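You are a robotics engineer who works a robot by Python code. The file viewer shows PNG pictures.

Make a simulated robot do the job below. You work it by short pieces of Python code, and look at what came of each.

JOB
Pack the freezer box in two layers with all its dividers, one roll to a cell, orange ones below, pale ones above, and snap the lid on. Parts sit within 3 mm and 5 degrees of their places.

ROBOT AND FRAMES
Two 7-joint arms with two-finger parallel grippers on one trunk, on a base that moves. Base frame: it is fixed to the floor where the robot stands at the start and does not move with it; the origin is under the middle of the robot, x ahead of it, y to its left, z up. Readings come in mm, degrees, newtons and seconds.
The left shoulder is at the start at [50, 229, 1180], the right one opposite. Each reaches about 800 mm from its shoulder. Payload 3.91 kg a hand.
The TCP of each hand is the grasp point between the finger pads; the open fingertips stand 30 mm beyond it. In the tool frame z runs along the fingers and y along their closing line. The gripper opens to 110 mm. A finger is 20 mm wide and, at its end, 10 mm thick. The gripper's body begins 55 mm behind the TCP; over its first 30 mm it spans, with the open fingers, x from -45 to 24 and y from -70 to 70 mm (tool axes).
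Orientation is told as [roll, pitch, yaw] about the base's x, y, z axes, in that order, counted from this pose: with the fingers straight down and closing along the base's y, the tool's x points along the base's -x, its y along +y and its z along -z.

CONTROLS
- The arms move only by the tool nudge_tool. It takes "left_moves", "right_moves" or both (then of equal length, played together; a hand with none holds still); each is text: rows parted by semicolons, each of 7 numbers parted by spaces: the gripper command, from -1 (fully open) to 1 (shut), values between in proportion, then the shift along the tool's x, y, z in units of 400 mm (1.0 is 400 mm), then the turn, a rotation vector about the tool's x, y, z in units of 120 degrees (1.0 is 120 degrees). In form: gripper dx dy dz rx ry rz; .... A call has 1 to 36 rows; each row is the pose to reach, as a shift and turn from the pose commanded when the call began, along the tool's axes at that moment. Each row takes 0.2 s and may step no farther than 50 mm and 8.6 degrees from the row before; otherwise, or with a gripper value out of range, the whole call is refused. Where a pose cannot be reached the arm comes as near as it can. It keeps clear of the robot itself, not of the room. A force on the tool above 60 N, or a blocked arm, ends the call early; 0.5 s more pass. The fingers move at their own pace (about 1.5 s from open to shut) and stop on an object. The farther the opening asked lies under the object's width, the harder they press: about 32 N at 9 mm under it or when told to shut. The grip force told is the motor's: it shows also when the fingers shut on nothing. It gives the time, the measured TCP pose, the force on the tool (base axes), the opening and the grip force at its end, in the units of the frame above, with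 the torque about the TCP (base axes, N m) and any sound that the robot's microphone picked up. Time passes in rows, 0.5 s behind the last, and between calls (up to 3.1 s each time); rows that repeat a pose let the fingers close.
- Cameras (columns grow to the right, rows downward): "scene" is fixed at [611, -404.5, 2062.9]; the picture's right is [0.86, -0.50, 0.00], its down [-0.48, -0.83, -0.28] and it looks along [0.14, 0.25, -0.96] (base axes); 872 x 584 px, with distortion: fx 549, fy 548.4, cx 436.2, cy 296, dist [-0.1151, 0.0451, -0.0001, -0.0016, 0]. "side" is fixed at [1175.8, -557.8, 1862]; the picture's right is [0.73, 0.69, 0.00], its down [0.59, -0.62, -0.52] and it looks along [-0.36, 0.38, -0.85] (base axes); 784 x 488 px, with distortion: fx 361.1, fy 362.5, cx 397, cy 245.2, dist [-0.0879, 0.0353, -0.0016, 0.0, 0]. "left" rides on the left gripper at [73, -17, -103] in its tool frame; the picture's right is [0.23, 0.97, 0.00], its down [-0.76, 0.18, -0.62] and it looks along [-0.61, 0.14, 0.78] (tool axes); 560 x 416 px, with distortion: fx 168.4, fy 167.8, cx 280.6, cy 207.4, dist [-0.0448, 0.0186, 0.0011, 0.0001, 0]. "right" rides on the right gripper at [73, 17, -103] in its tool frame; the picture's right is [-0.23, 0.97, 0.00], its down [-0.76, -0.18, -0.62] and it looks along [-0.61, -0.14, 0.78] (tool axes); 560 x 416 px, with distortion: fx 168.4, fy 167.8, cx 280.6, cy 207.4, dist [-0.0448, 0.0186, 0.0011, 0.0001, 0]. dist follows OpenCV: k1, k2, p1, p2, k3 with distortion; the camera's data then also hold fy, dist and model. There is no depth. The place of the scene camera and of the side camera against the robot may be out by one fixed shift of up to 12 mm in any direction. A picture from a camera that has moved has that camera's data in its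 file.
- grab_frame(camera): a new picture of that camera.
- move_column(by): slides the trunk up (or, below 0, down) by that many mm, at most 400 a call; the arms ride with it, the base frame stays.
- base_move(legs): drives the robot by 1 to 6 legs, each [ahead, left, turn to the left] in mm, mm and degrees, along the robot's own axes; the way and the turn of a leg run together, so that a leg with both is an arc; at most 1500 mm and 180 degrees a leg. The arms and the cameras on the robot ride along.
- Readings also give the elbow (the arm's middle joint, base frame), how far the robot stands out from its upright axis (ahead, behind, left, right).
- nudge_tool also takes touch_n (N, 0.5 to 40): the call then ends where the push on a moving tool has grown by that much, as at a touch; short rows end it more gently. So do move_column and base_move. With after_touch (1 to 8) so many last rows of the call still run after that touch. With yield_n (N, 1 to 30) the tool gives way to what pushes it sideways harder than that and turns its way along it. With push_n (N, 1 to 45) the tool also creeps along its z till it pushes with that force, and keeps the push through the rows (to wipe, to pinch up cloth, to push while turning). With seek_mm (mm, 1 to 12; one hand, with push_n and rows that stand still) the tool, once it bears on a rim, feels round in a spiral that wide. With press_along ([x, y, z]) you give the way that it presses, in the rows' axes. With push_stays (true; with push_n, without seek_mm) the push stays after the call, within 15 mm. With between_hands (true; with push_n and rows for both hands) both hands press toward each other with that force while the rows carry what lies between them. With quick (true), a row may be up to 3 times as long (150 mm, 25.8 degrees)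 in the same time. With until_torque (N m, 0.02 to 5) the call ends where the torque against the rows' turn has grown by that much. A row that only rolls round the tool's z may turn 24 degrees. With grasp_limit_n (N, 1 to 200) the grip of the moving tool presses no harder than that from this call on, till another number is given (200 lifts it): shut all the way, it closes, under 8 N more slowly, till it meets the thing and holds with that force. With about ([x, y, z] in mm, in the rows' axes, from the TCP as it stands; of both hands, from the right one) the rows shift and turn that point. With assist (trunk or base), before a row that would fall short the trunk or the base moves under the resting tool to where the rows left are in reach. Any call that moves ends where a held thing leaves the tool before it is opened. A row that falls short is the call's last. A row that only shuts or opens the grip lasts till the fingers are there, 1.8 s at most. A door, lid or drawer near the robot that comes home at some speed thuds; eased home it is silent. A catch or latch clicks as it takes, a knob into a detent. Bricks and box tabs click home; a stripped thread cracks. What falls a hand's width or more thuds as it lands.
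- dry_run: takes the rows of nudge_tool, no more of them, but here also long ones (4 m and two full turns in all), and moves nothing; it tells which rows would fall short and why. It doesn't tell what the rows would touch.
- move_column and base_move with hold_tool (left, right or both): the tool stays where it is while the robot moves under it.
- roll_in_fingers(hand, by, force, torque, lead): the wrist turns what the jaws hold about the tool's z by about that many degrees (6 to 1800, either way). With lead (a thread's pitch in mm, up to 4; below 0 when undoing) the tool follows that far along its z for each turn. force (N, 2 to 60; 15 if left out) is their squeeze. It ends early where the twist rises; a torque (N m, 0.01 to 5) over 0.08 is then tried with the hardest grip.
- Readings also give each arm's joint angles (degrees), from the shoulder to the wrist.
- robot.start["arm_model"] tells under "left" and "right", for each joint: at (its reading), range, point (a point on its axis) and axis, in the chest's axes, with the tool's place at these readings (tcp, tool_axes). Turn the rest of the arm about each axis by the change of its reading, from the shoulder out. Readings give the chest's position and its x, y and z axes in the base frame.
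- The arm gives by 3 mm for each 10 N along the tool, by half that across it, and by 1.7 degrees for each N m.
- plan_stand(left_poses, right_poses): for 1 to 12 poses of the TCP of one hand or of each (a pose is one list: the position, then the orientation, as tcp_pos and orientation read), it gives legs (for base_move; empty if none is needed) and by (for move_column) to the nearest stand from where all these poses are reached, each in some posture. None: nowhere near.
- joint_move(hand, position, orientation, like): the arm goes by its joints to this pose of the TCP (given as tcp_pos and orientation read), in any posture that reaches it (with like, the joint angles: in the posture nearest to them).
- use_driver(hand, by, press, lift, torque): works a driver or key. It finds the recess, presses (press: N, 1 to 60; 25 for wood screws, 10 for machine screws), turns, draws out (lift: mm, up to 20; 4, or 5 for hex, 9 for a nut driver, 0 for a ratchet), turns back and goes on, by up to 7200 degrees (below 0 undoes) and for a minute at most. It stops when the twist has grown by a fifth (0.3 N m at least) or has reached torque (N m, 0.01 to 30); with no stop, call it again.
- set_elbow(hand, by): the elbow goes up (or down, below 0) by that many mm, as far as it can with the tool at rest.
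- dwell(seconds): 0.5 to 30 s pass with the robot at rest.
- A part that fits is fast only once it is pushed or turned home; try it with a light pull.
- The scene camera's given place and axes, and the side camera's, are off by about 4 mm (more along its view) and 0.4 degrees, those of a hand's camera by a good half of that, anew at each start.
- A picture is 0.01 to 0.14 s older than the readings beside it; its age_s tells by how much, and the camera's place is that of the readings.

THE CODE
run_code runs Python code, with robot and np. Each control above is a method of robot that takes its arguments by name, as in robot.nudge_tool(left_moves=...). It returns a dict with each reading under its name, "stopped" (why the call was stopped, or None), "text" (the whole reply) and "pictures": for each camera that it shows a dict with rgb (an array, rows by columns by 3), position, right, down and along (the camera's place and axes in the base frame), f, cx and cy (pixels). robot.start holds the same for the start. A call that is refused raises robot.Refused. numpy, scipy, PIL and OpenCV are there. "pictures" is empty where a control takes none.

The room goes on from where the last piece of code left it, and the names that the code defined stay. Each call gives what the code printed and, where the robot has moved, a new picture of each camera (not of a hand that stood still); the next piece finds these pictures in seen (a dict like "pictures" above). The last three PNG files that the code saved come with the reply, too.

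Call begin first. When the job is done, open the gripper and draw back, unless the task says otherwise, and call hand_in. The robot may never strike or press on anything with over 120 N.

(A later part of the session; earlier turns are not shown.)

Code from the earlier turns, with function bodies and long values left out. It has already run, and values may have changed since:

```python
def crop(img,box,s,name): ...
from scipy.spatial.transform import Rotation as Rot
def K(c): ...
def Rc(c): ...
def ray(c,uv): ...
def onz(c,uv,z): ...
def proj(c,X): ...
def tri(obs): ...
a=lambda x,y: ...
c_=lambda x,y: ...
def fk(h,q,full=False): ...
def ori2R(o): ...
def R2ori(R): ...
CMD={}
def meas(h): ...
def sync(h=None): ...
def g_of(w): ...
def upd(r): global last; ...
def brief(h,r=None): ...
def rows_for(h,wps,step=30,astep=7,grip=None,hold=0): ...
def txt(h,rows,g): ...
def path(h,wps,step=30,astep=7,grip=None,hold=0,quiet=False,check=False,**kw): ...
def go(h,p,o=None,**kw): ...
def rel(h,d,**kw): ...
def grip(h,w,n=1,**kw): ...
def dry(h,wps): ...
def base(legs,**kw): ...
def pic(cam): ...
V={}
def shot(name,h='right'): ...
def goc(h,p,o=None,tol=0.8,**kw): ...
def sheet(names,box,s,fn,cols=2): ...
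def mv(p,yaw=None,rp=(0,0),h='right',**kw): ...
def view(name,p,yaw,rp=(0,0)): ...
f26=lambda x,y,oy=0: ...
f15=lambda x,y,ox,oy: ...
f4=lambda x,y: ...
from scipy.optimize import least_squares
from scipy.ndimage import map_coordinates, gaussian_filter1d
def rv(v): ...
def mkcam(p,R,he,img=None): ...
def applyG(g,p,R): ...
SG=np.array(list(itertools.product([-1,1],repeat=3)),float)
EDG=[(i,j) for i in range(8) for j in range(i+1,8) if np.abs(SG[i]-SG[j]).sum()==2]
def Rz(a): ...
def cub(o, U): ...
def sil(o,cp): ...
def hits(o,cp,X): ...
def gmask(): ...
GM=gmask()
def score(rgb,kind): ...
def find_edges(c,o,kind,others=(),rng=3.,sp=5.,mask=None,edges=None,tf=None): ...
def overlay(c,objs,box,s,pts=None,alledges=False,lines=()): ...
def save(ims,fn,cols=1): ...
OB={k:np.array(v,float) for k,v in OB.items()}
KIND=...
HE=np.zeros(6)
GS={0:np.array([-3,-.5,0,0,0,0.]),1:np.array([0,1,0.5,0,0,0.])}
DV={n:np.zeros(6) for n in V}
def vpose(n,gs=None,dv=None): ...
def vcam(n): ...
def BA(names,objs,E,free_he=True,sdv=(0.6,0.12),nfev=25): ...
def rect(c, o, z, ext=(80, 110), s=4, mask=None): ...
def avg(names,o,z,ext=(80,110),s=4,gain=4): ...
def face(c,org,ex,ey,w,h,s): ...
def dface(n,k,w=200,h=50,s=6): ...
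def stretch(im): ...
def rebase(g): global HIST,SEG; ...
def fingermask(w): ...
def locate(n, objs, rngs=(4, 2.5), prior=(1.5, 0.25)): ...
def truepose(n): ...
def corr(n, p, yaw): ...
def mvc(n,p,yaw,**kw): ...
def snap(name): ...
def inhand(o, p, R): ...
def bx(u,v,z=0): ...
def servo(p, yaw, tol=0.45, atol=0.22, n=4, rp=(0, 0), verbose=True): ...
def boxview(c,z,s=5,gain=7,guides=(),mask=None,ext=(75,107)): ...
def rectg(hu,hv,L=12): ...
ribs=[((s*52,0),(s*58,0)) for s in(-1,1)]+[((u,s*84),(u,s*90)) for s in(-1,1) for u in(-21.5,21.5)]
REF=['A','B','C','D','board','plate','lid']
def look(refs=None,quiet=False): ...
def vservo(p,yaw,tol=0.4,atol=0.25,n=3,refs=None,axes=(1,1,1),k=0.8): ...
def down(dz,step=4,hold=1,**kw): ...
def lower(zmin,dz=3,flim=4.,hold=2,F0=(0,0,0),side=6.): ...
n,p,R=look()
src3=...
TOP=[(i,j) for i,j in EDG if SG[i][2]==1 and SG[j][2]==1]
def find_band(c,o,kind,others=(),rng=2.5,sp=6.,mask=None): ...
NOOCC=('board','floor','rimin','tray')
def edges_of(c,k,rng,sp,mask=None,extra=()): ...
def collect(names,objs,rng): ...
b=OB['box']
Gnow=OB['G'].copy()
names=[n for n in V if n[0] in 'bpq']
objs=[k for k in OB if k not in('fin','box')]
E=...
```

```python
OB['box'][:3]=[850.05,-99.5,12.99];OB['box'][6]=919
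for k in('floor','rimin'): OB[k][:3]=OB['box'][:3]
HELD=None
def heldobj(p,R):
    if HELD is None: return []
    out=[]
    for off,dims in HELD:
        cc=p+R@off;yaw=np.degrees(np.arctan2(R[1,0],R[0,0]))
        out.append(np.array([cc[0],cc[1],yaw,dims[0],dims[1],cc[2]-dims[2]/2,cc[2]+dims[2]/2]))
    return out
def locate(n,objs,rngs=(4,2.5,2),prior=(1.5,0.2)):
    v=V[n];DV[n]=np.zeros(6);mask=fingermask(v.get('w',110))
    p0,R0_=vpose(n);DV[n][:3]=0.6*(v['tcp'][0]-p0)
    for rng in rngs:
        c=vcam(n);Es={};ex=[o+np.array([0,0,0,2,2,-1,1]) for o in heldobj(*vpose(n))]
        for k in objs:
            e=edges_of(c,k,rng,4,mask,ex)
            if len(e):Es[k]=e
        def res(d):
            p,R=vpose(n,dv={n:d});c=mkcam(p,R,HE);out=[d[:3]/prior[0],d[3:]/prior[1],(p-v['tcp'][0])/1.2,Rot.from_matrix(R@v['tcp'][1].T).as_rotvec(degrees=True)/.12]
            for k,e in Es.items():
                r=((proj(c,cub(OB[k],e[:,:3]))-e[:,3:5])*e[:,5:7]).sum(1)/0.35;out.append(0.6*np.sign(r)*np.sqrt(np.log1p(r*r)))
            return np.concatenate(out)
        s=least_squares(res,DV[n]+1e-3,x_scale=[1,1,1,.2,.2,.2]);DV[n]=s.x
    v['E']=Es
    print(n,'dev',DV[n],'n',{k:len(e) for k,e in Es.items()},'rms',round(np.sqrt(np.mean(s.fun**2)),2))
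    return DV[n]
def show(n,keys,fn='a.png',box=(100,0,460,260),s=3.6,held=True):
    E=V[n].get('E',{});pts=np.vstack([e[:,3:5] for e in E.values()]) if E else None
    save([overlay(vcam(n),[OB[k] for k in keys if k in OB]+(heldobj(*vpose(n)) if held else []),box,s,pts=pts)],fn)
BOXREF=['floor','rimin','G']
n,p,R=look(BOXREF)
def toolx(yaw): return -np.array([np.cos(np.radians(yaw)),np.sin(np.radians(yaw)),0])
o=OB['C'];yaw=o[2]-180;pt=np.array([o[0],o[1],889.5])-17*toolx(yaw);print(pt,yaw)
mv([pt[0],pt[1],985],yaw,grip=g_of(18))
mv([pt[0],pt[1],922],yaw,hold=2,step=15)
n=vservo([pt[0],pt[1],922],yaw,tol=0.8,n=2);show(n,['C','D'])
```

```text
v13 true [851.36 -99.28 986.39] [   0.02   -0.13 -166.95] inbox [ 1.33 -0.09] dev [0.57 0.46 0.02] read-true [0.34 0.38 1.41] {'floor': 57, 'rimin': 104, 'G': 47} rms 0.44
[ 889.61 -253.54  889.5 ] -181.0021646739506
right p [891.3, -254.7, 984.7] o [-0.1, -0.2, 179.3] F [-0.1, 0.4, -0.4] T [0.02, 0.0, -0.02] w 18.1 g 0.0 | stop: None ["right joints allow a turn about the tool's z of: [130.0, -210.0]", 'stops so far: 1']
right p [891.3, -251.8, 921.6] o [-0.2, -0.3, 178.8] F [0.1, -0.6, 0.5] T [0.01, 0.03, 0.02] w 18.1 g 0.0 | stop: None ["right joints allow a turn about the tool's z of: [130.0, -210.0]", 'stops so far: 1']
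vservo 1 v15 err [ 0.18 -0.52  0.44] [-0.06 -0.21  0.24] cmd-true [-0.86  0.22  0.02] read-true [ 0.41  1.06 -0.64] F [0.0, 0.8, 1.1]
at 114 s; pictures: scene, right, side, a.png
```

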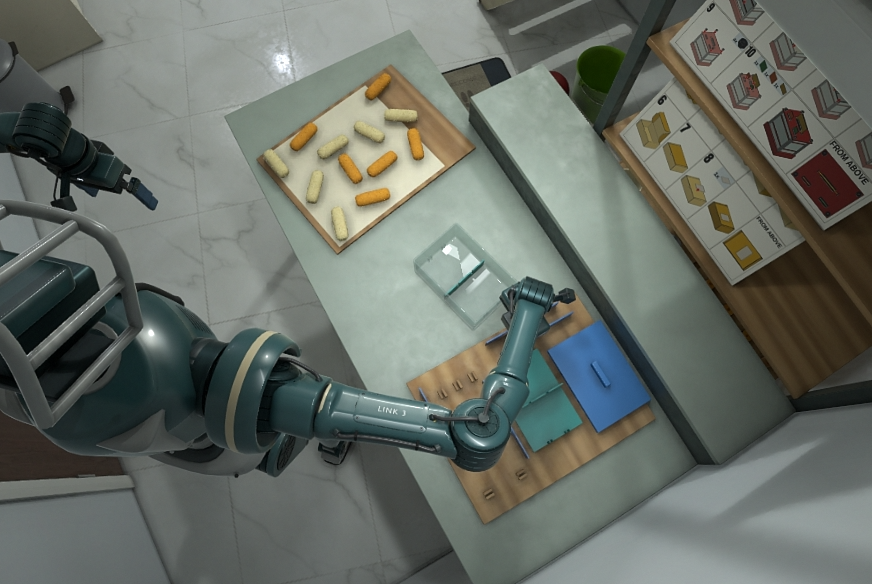

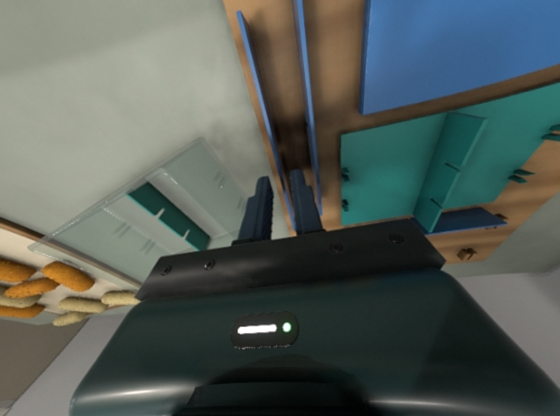

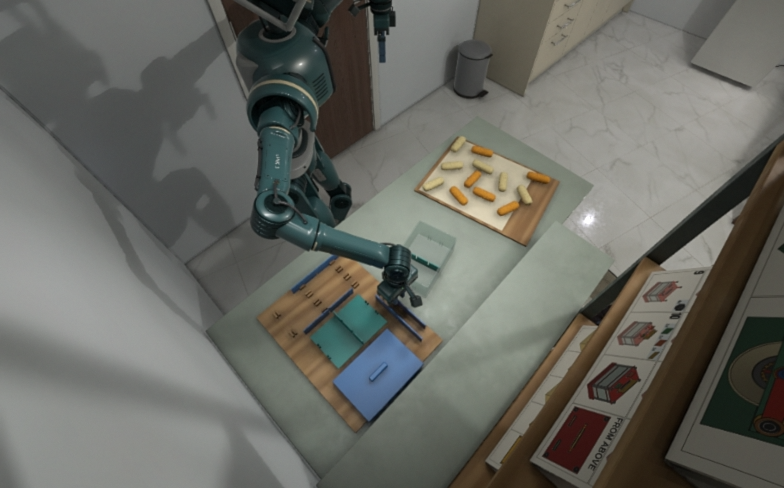

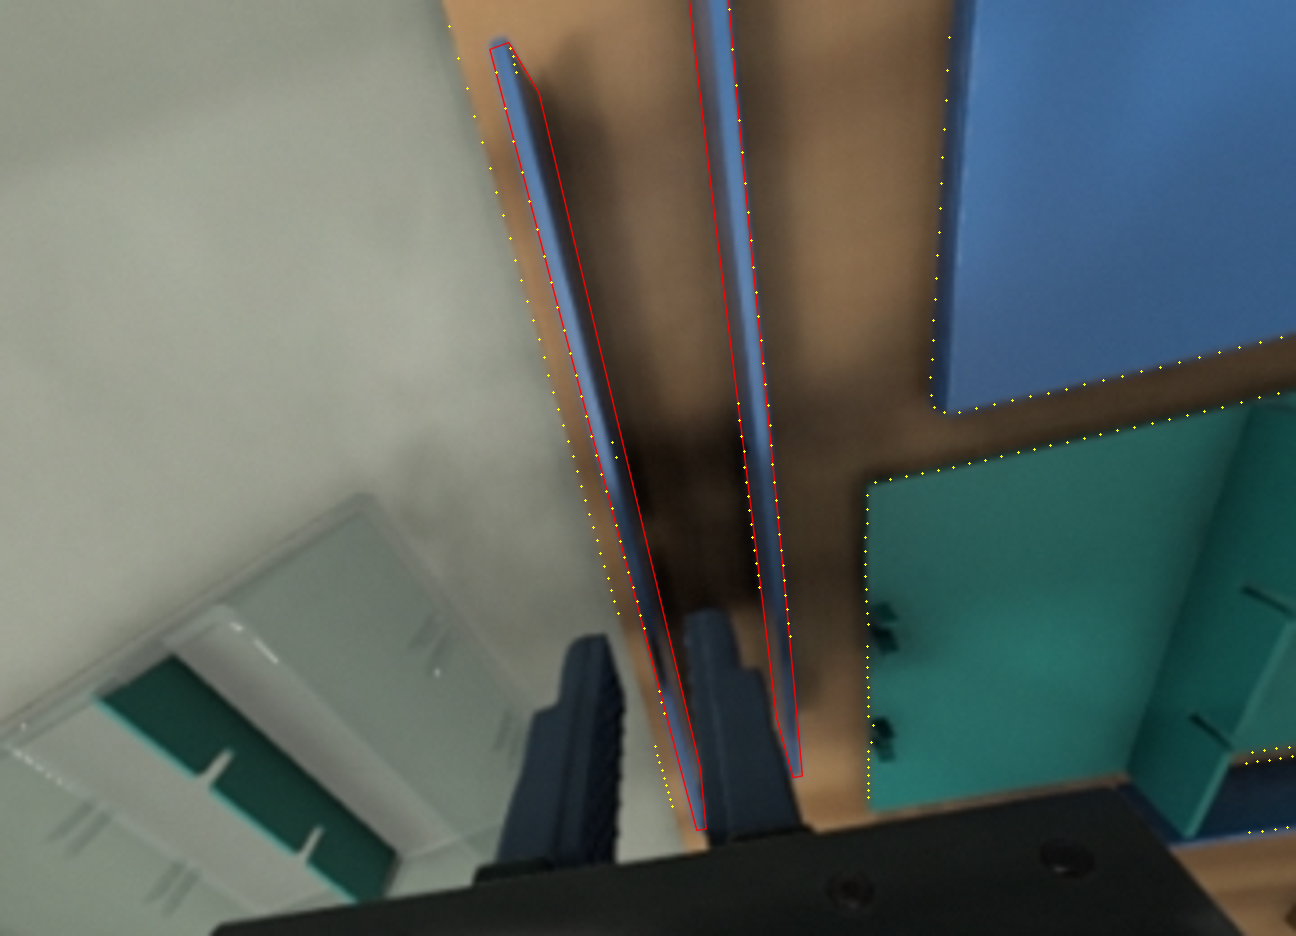

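```python
down(32.5,step=8,hold=2)
n=vservo(pt,yaw,tol=0.6,n=2)
grip('right',0)
r=upd(robot.dwell(seconds=0.5));brief('right')
n,p,R=look([k for k in REF if k!='C'])
HOLD=inhand(OB['C'],p,R);print(HOLD)
show(n,['C','D'],'a.png')
down(-20,step=6,hold=1)
HELD=[(np.array([HOLD[0][0],0,HOLD[0][2]]),(185.7,3,32))]
OLD={'C':OB.pop('C')}
n,p,R=look();show(n,['D'],'b.png')
```

```text
right p [887.2, -254.8, 889.2] o [0.1, 0.1, 179.3] F [0.1, 0.2, 0.2] T [0.0, -0.03, -0.03] w 18.1 g 0.1 | stop: None ["right joints allow a turn about the tool's z of: [130.0, -210.0]", 'stops so far: 1']
vservo 2 v18 err [ 0.3  -0.28 -0.46] [ 0.16  0.12 -0.3 ] cmd-true [-0.07 -0.04  0.35] read-true [0.39 0.42 0.16] F [0.0, -0.2, -0.2]
right p [890.3, -253.6, 889.0] o [-0.1, -0.1, 178.7] F [1.3, 0.0, 0.3] T [0.01, -0.02, 0.03] w 2.2 g 32.0 | stop: None ["right joints allow a turn about the tool's z of: [130.0, -210.0]", 'stops so far: 1']
right p [890.3, -253.5, 889.0] o [-0.2, -0.1, 178.8] F [-0.1, -0.6, -0.8] T [-0.05, 0.01, -0.01] w 2.3 g 31.9 | stop: None ['stops so far: 1']
v19 true [ 889.94 -253.86  888.95] [ -0.17  -0.14 178.72] inbox [   4.17 -159.38] dev [ 0.1  -0.01 -0.45] read-true [0.36 0.36 0.05] {'B': 27, 'D': 45, 'board': 60, 'plate': 62, 'lid': 38} rms 0.39
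(array([16.72, -0.33, 23.98]), array([[ 1., -0., -0.],
       [-0., -1., -0.],
       [-0.,  0., -1.]]))
right p [890.3, -253.6, 909.6] o [-0.2, -0.1, 178.7] F [0.0, -0.4, -0.6] T [-0.01, 0.03, -0.02] w 2.3 g 32.1 | stop: None ["right joints allow a turn about the tool's z of: [130.0, -210.0]", 'stops so far: 1']
v20 true [ 890.03 -253.77  910.37] [ -0.22  -0.14 178.69] inbox [   4.28 -159.31] dev [0.19 0.08 0.97] read-true [ 0.27  0.17 -0.77] {'B': 35, 'D': 41, 'board': 43, 'plate': 84, 'lid': 45} rms 0.39
at 120 s; pictures: scene, right, side, a.png, b.png
```

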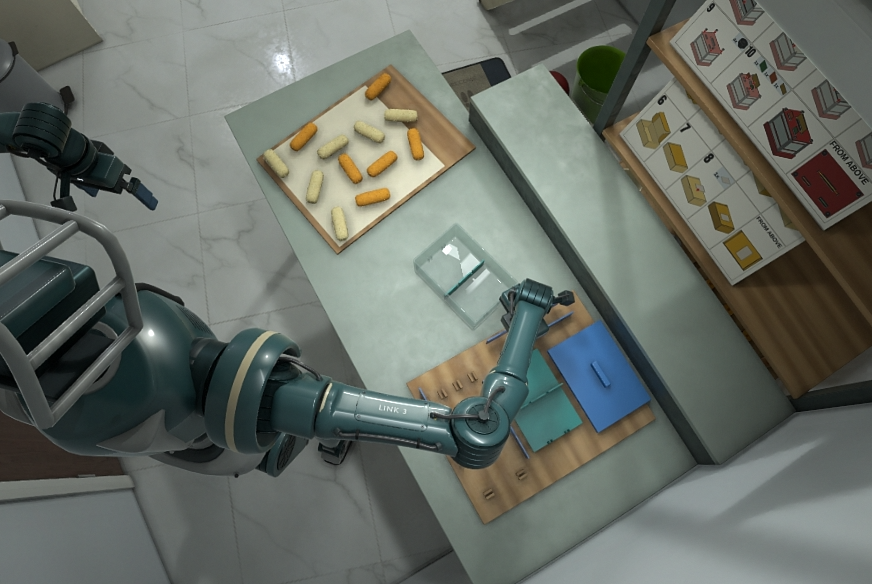

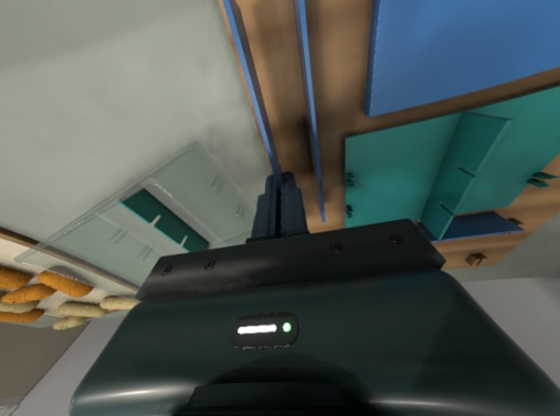

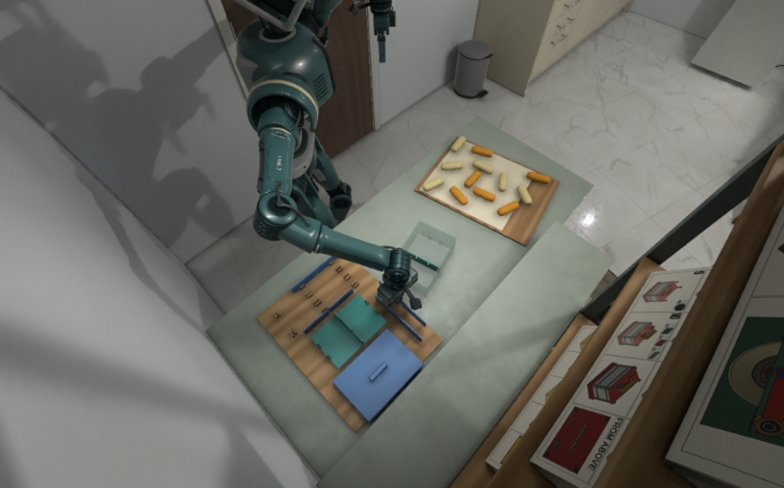

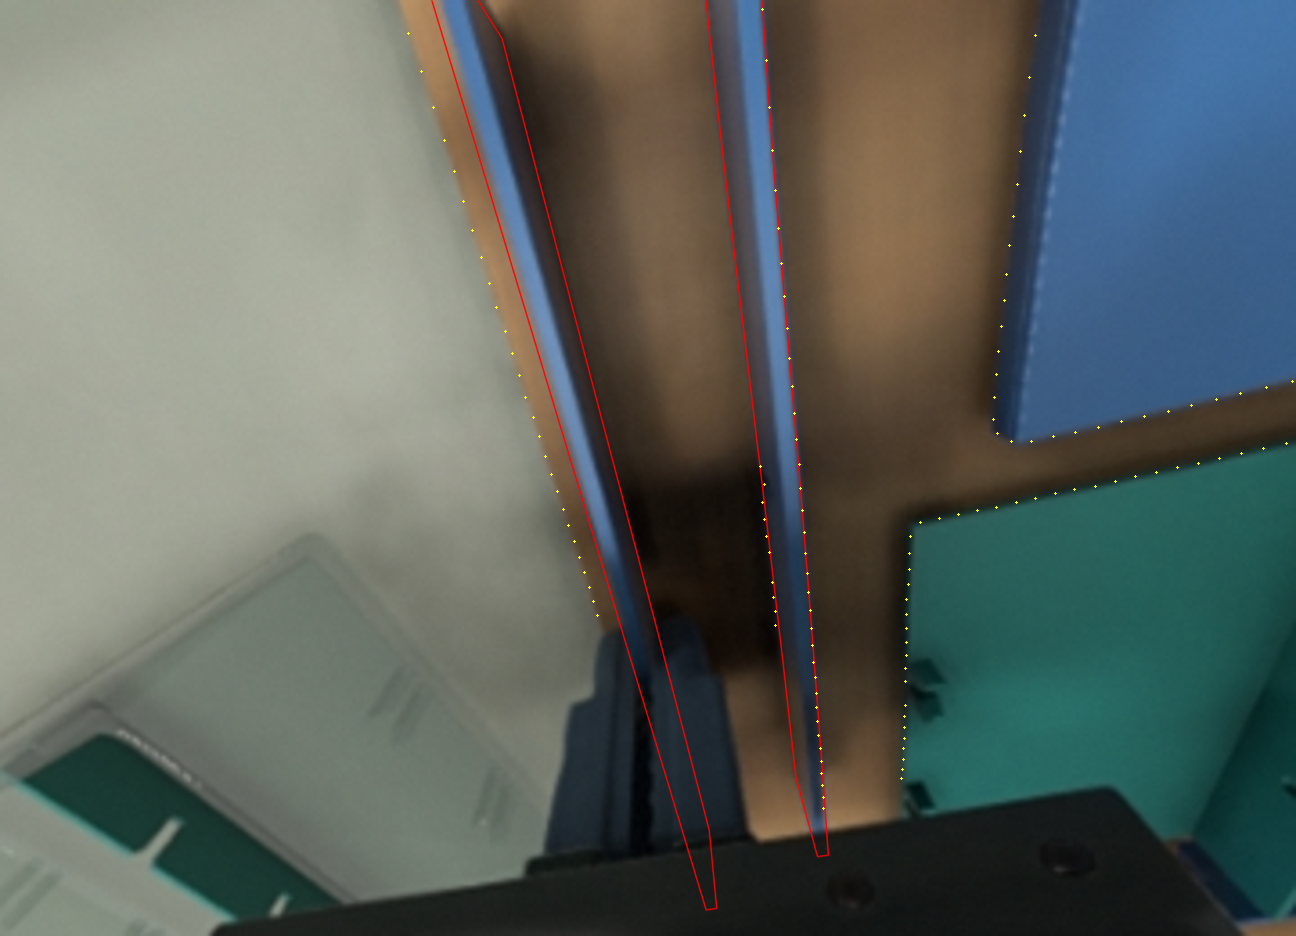

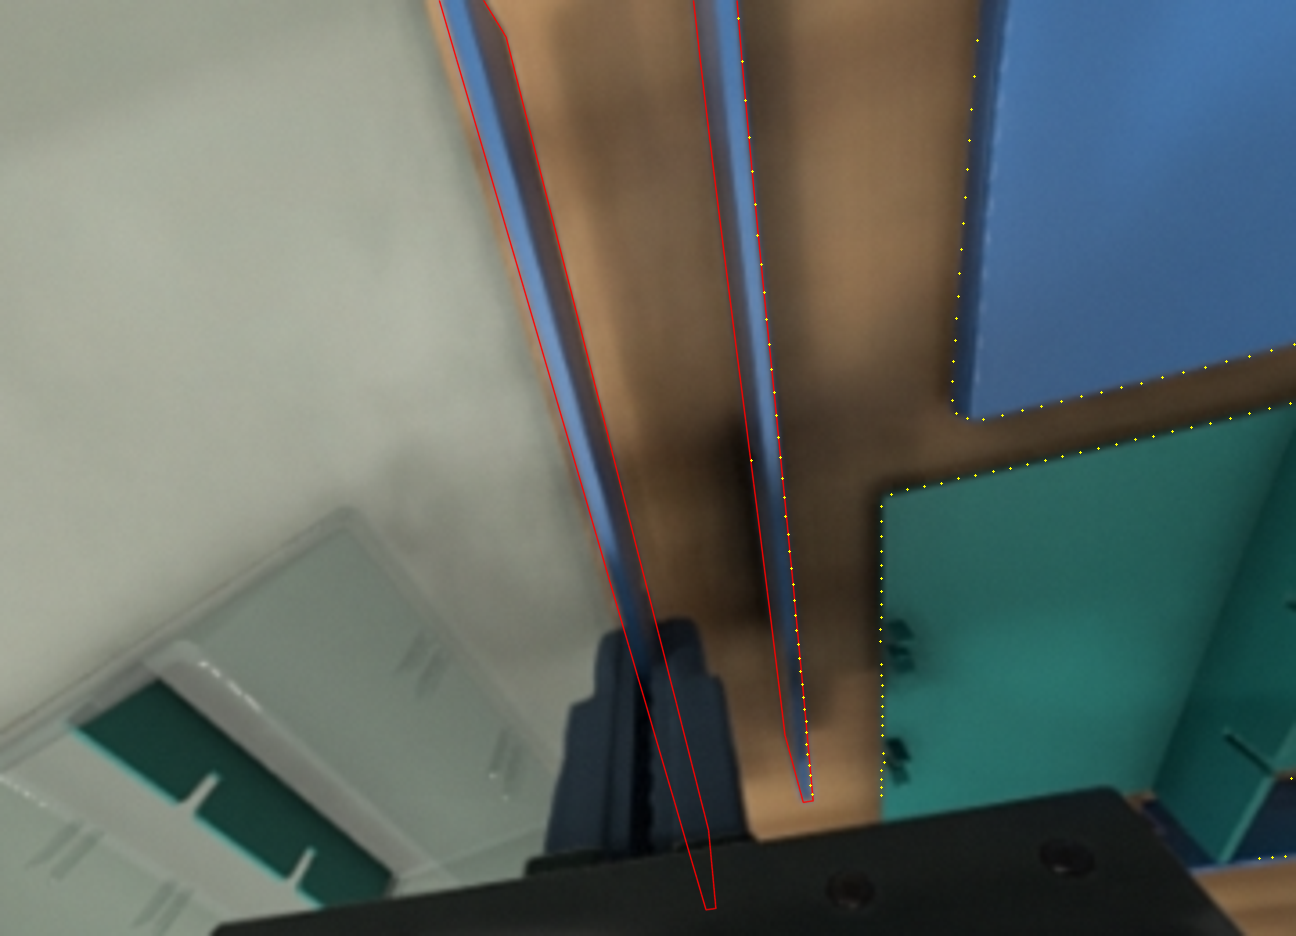

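```python
down(-80,step=20)
def tgt_long(u,z,yaw):
    return bx(u,0,z)-HELD[0][0][0]*toolx(yaw)
yb=OB['box'][2]-90
mv(tgt_long(21.5,990,yb),yb,step=20)
mv(tgt_long(21.5,966,yb),yb,step=10,hold=2)
n=vservo(tgt_long(21.5,966,yb),yb,tol=0.5,n=3,refs=BOXREF);show(n,['floor','rimin','G'])
look(BOXREF);look()
```

```text
right p [890.2, -254.0, 990.0] o [-0.2, -0.1, 178.8] F [0.2, -0.1, 0.3] T [0.03, 0.01, -0.01] w 2.3 g 32.5 | stop: None ["right joints allow a turn about the tool's z of: [130.0, -210.0]", 'stops so far: 1']
right p [874.9, -110.4, 990.1] o [-0.1, -0.2, -77.0] F [-0.3, -0.3, -0.8] T [-0.02, -0.03, 0.0] w 2.3 g 31.7 | stop: None ["right joints allow a turn about the tool's z of: [220.0, -120.0]", 'stops so far: 1']
right p [875.0, -109.2, 966.4] o [-0.1, -0.2, -77.3] F [0.3, 0.3, -0.6] T [-0.01, 0.0, 0.02] w 2.3 g 32.0 | stop: None ["right joints allow a turn about the tool's z of: [220.0, -120.0]", 'stops so far: 1']
vservo 1 v22 err [0.   0.   0.42] [-0.17 -0.11 -0.2 ] cmd-true [ 0.08 -0.03 -0.88] read-true [ 0.34  1.66 -0.22] F [-0.3, 0.8, -0.4]
v23 true [ 874.77 -111.01  966.42] [  0.06  -0.18 -77.22] inbox [ 21.5  -16.77] dev [-0.07 -0.02  0.89] read-true [ 0.33  1.71 -0.22] {'floor': 82, 'rimin': 108, 'G': 58} rms 0.38
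v24 true [ 875.1  -110.85  966.5 ] [ -0.05  -0.16 -77.2 ] inbox [ 21.86 -16.69] dev [0.26 0.14 0.96] read-true [-0.    1.55 -0.3 ] {'A': 17, 'board': 54} rms 0.37
at 126 s; pictures: scene, right, side, a.png
```

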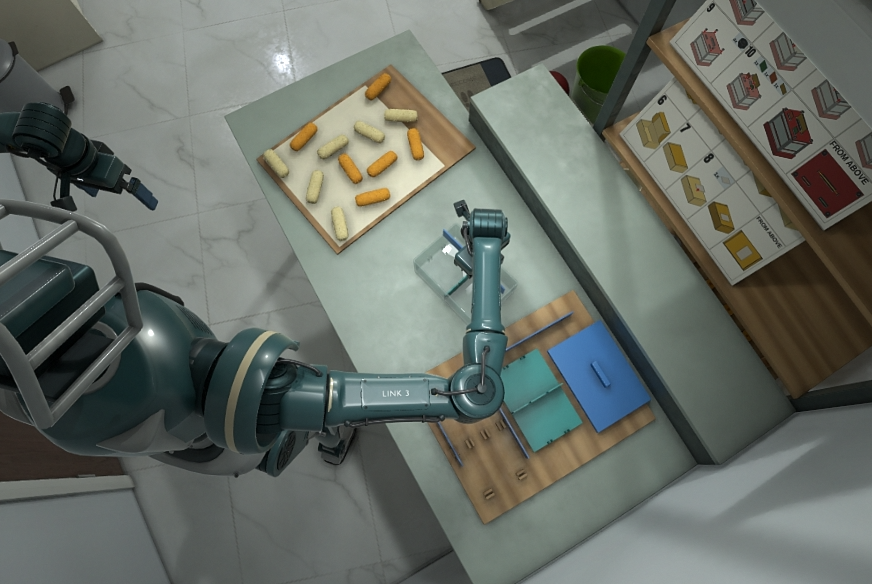

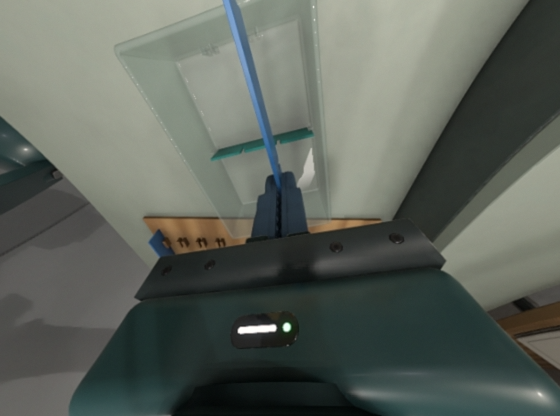

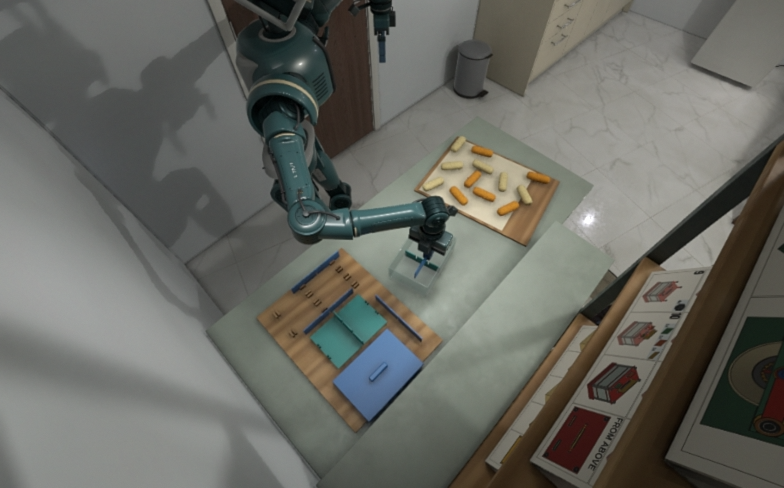

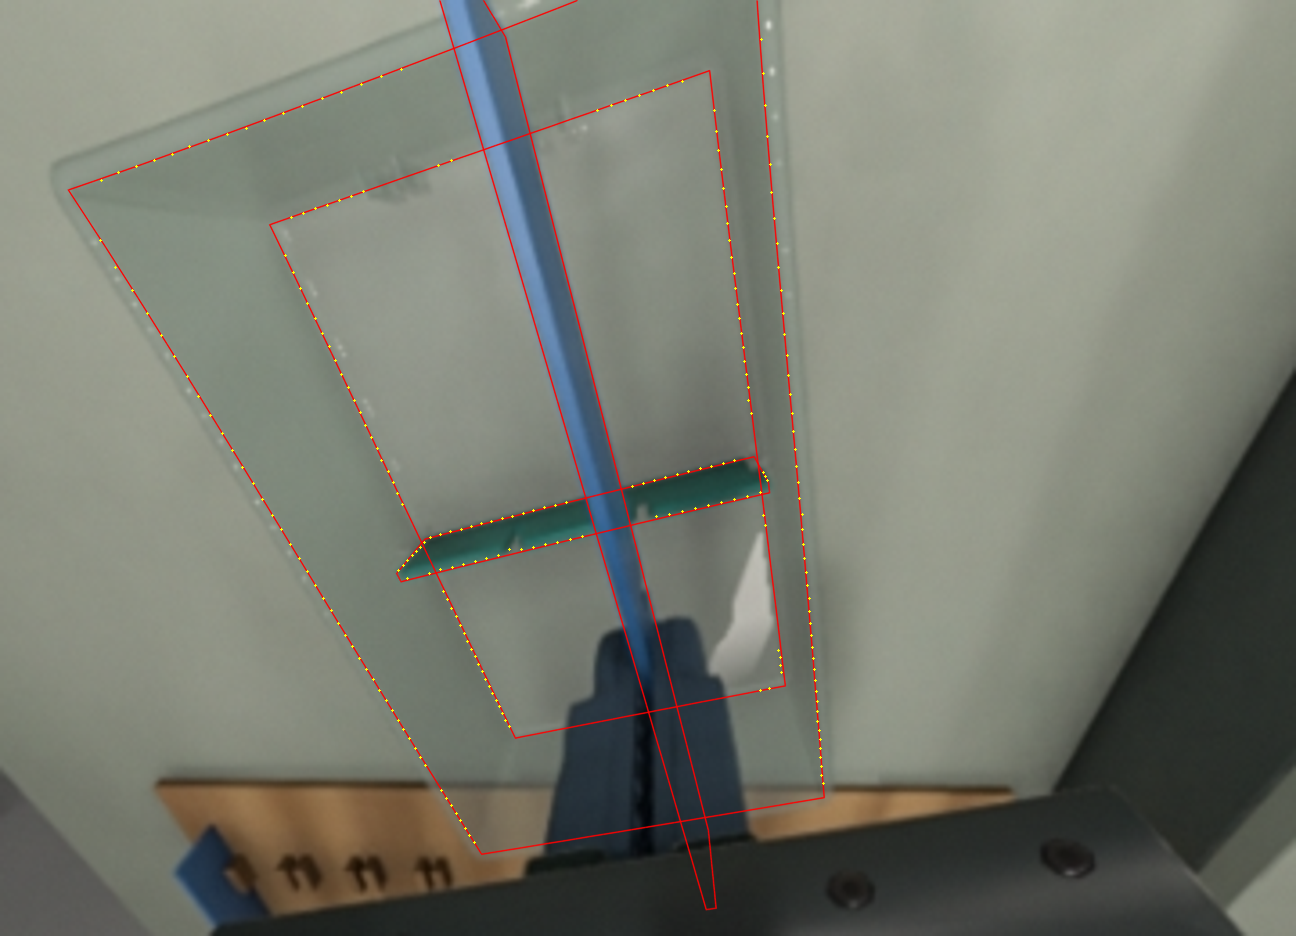

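```python
ok=lower(950,dz=5,flim=2.5)
if ok:
    down(26,step=5,hold=2)
    n=vservo(tgt_long(21.5,924,yb),yb,tol=0.5,n=3,refs=BOXREF)
    ok=lower(890,dz=4,flim=3) and lower(883,dz=1.5,flim=3.5)
n,p,R=look(BOXREF);show(n,['floor','rimin','G'])
```

```text
cmdz 960.5 [875.5, -108.8, 960.1] F [ 0.2 -0.3 -0.4] T [0.0, -0.02, -0.02]  
cmdz 955.5 [873.2, -110.6, 955.7] F [-0.3  0.3  1.2] T [0.01, -0.02, 0.0]  
cmdz 950.5 [874.9, -109.8, 949.9] F [ 0.5  0.6 -0.5] T [-0.04, 0.0, 0.0]  
cmdz 950.0 [874.2, -109.5, 949.8] F [-0.3  0.2  0.2] T [-0.03, 0.0, 0.01]  
right p [873.2, -110.5, 923.7] o [-0.1, -0.2, -77.3] F [-0.7, 0.3, 0.0] T [0.01, -0.02, 0.02] w 2.3 g 31.9 | stop: None ["right joints allow a turn about the tool's z of: [220.0, -120.0]", 'stops so far: 1']
vservo 1 v26 err [-0.35  0.26  0.03] [0.21 0.04 0.16] cmd-true [ 1.09 -0.1  -0.15] read-true [-0.81  0.7  -0.33] F [0.2, 0.4, 0.0]
cmdz 919.9 [875.3, -110.4, 919.7] F [ 0.  -0.9 -1. ] T [-0.03, -0.02, -0.03]  
cmdz 915.9 [874.5, -108.7, 915.0] F [ 0.4 -0.5 -1.1] T [0.01, -0.02, 0.05]  
cmdz 911.9 [875.6, -109.8, 913.0] F [-0.3  0.1 -0.9] T [-0.01, -0.03, 0.03]  
cmdz 907.9 [874.1, -109.7, 907.2] F [0.6 0.5 0.2] T [0.02, -0.01, 0.02]  
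cmdz 903.9 [875.4, -110.8, 904.2] F [ 0.2 -0.7 -0.4] T [-0.02, 0.02, -0.02]  
cmdz 899.9 [876.6, -110.1, 899.4] F [-0.9  0.4 -0.6] T [-0.03, -0.01, 0.0]  
cmdz 895.9 [875.0, -110.8, 896.4] F [ 0.6 -0.4  0.1] T [0.02, 0.0, 0.0]  
cmdz 891.9 [875.0, -110.7, 890.8] F [-0.5  0.8 -0.6] T [-0.03, 0.03, -0.02]  
cmdz 890.0 [875.0, -110.7, 889.3] F [ 0.6 -0.8  0.3] T [-0.03, -0.03, -0.01]  
cmdz 888.5 [875.1, -110.2, 888.0] F [-0.5  0.4 -0.7] T [0.01, 0.02, 0.02]  
cmdz 887.0 [875.7, -109.6, 886.6] F [-0.8 -0.8 -0.6] T [-0.03, -0.01, -0.07]  
cmdz 885.5 [875.4, -109.6, 886.2] F [-1.2 -0.3  1.5] T [-0.14, -0.04, -0.03]  
cmdz 884.0 [875.3, -109.5, 885.8] F [-0.8  0.8  3.8] T [-0.23, -0.05, -0.04]  
v27 true [ 874.74 -111.13  886.5 ] [  0.05  -0.06 -76.94] inbox [ 21.45 -16.89] dev [-0.76 -0.33  2.5 ] read-true [ 0.56  1.63 -0.7 ] {'floor': 83, 'rimin': 22, 'G': 46} rms 0.57
at 143 s; pictures: scene, right, side, a.png
```

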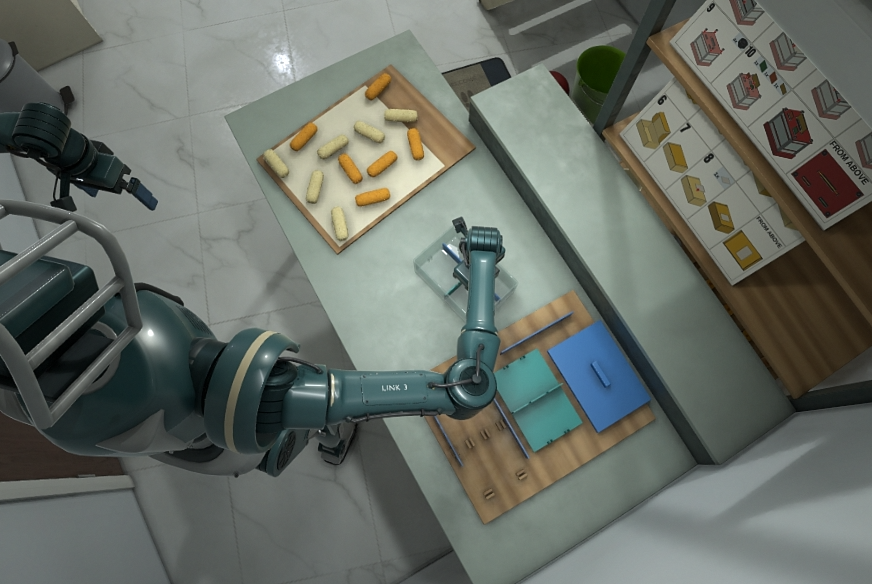

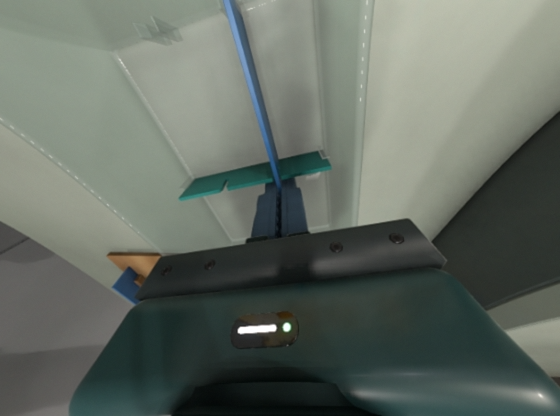

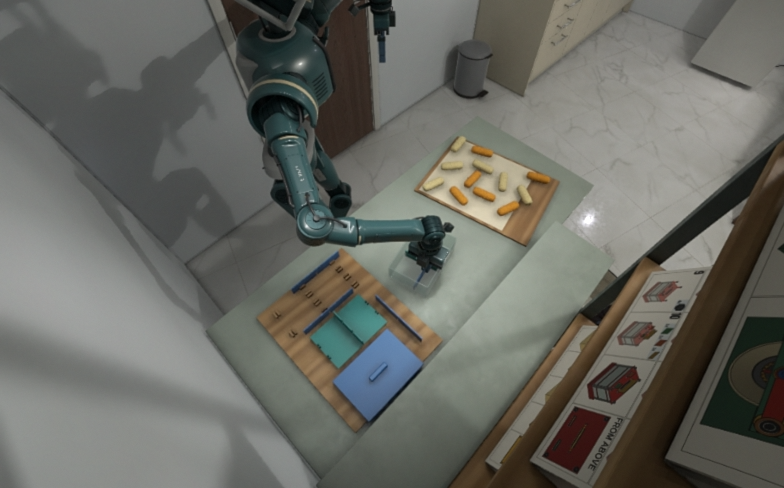

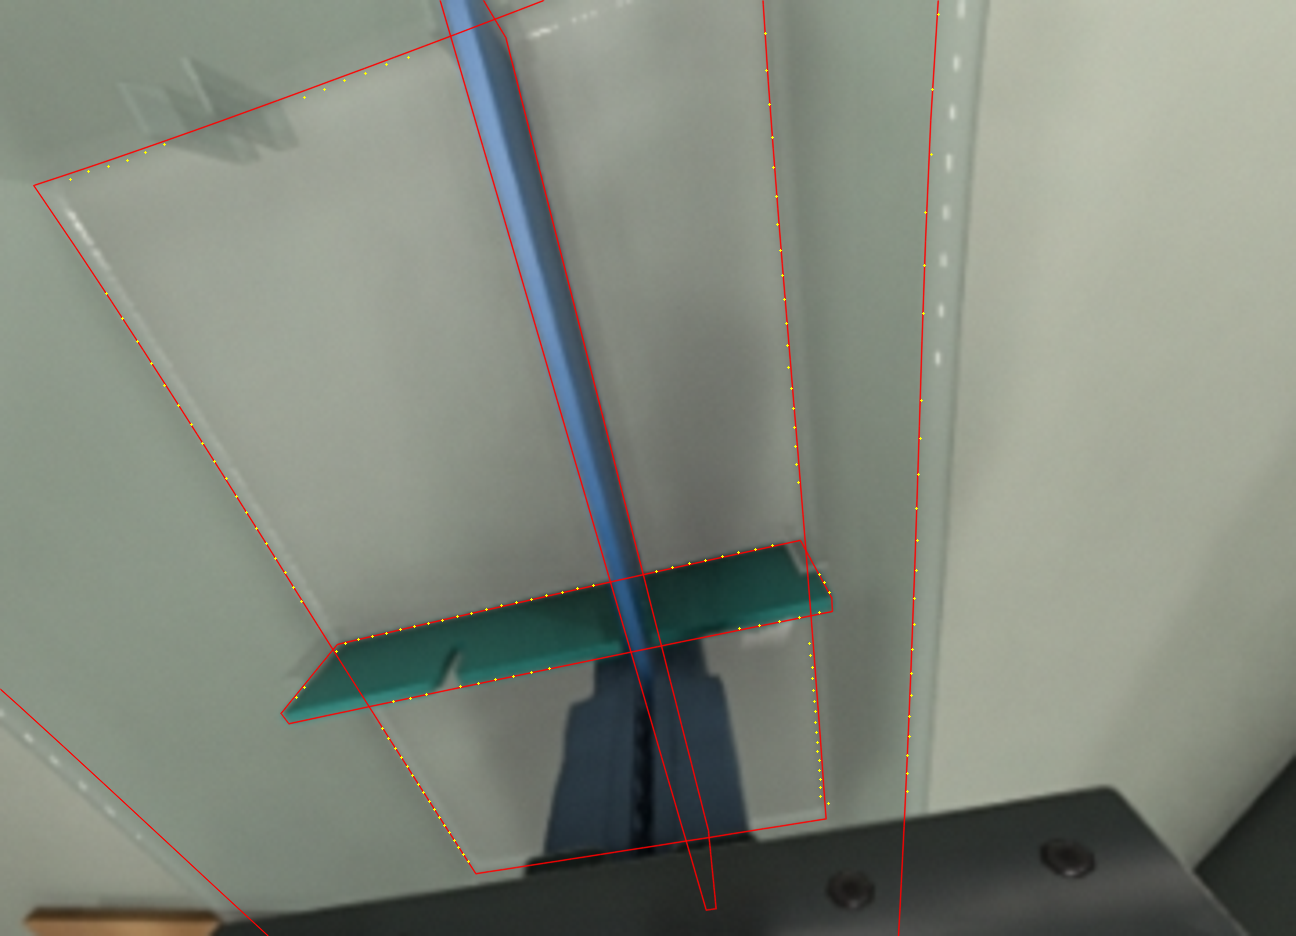

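```python
down(-1.5,quiet=True)
grip('right',16)
down(-45,step=10,quiet=True);down(-55,step=25,hold=2)
HELD=None
OB['L1']=np.array([*bx(21.5,0)[:2],OB['box'][2]+90,185.7,3,847,879.]);KIND['L1']='blue'
n,p,R=look(BOXREF);show(n,['floor','rimin','G','L1'],'a.png')
def pick_long(k,yaw,off=17):
    global HELD,HOLD
    o=OB[k];pt=np.array([o[0],o[1],889.5])-off*toolx(yaw);print(pt,yaw)
    mv([pt[0],pt[1],990],yaw,grip=g_of(18),quiet=True)
    mv([pt[0],pt[1],922],yaw,hold=2,step=15,quiet=True)
    n=vservo([pt[0],pt[1],922],yaw,tol=0.9,n=2)
    nm,pm,Rm=look(quiet=True)
    assert np.abs(pm[:2]-pt[:2]).max()<2 and len(V[nm]['E'].get(k,[]))>15
    r=down(32.5,step=8,hold=2);assert not r['stopped']
    n=vservo(pt,yaw,tol=0.6,n=2)
    grip('right',0)
    r=upd(robot.dwell(seconds=0.5));brief('right')
    n,p,R=look([j for j in REF if j!=k])
    HOLD=inhand(OB[k],p,R);print(HOLD[0])
    down(-20,step=6,hold=1)
    HELD=[(np.array([HOLD[0][0],0,HOLD[0][2]]),(185.7,3,32))]
    OLD[k]=OB.pop(k)
    n,p,R=look();show(n,[],'b.png')
pick_long('D',OB['D'][2]-180)
```

```text
right p [874.7, -109.4, 886.0] o [-0.1, 0.4, -77.0] F [-0.1, -0.1, 1.0] T [0.01, 0.0, 0.0] w 15.8 g 0.1 | stop: None ["right joints allow a turn about the tool's z of: [220.0, -120.0]", 'stops so far: 1']
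right p [875.4, -111.4, 986.4] o [-0.1, 0.5, -76.8] F [0.2, -0.1, 0.1] T [-0.01, 0.0, 0.0] w 15.8 g 0.1 | stop: None ["right joints allow a turn about the tool's z of: [220.0, -120.0]", 'stops so far: 1']
v28 true [ 874.78 -113.02  986.26] [  0.09   0.34 -76.85] inbox [ 21.06 -18.73] dev [-0.72 -2.22  0.76] read-true [0.62 1.62 0.14] {'floor': 86, 'rimin': 97, 'G': 66} rms 0.44
[ 906.8  -288.29  889.5 ] -181.32547312146977
vservo 1 v30 err [ 0.   -0.21  0.06] [0.16 0.13 0.1 ] cmd-true [-0.46 -0.44  0.93] read-true [0.1  1.1  0.24] F [0.1, 0.1, -0.6]
right p [906.1, -287.9, 889.8] o [0.0, 0.2, 178.7] F [0.2, -0.7, 0.9] T [-0.01, 0.01, 0.02] w 18.2 g 0.0 | stop: None ["right joints allow a turn about the tool's z of: [140.0, -200.0]", 'stops so far: 1']
vservo 2 v34 err [ 0.32 -0.59  0.33] [0.2  0.1  0.05] cmd-true [ 0.27  0.23 -0.86] read-true [-0.81  0.78 -0.83] F [0.0, -0.3, 0.4]
right p [907.4, -287.9, 889.3] o [0.2, -0.6, 178.9] F [0.7, -0.1, -0.2] T [0.0, -0.01, -0.05] w 2.4 g 32.2 | stop: None ["right joints allow a turn about the tool's z of: [140.0, -200.0]", 'stops so far: 1']
right p [907.4, -287.8, 889.3] o [0.2, -0.6, 178.9] F [0.9, 0.5, -0.2] T [0.02, 0.02, -0.01] w 2.2 g 32.0 | stop: None ['stops so far: 1']
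v35 true [ 907.63 -288.13  889.3 ] [  0.15  -0.4  178.75] inbox [  13.71 -196.75] dev [0.25 0.51 0.33] read-true [-0.23  0.33 -0.  ] {'B': 16, 'board': 78, 'plate': 70, 'lid': 58} rms 0.39
[16.33  0.13 24.02]
right p [908.0, -288.5, 908.7] o [0.2, -0.6, 178.9] F [-0.4, 0.1, -0.7] T [0.01, -0.01, 0.02] w 2.2 g 31.9 | stop: None ["right joints allow a turn about the tool's z of: [140.0, -200.0]", 'stops so far: 1']
v36 true [ 907.39 -288.57  908.49] [  0.18  -0.43 178.75] inbox [  13.37 -197.12] dev [ 0.01  0.08 -0.48] read-true [0.61 0.07 0.21] {'B': 16, 'board': 88, 'plate': 81, 'lid': 63} rms 0.4
at 157 s; pictures: scene, right, side, a.png, b.png
```

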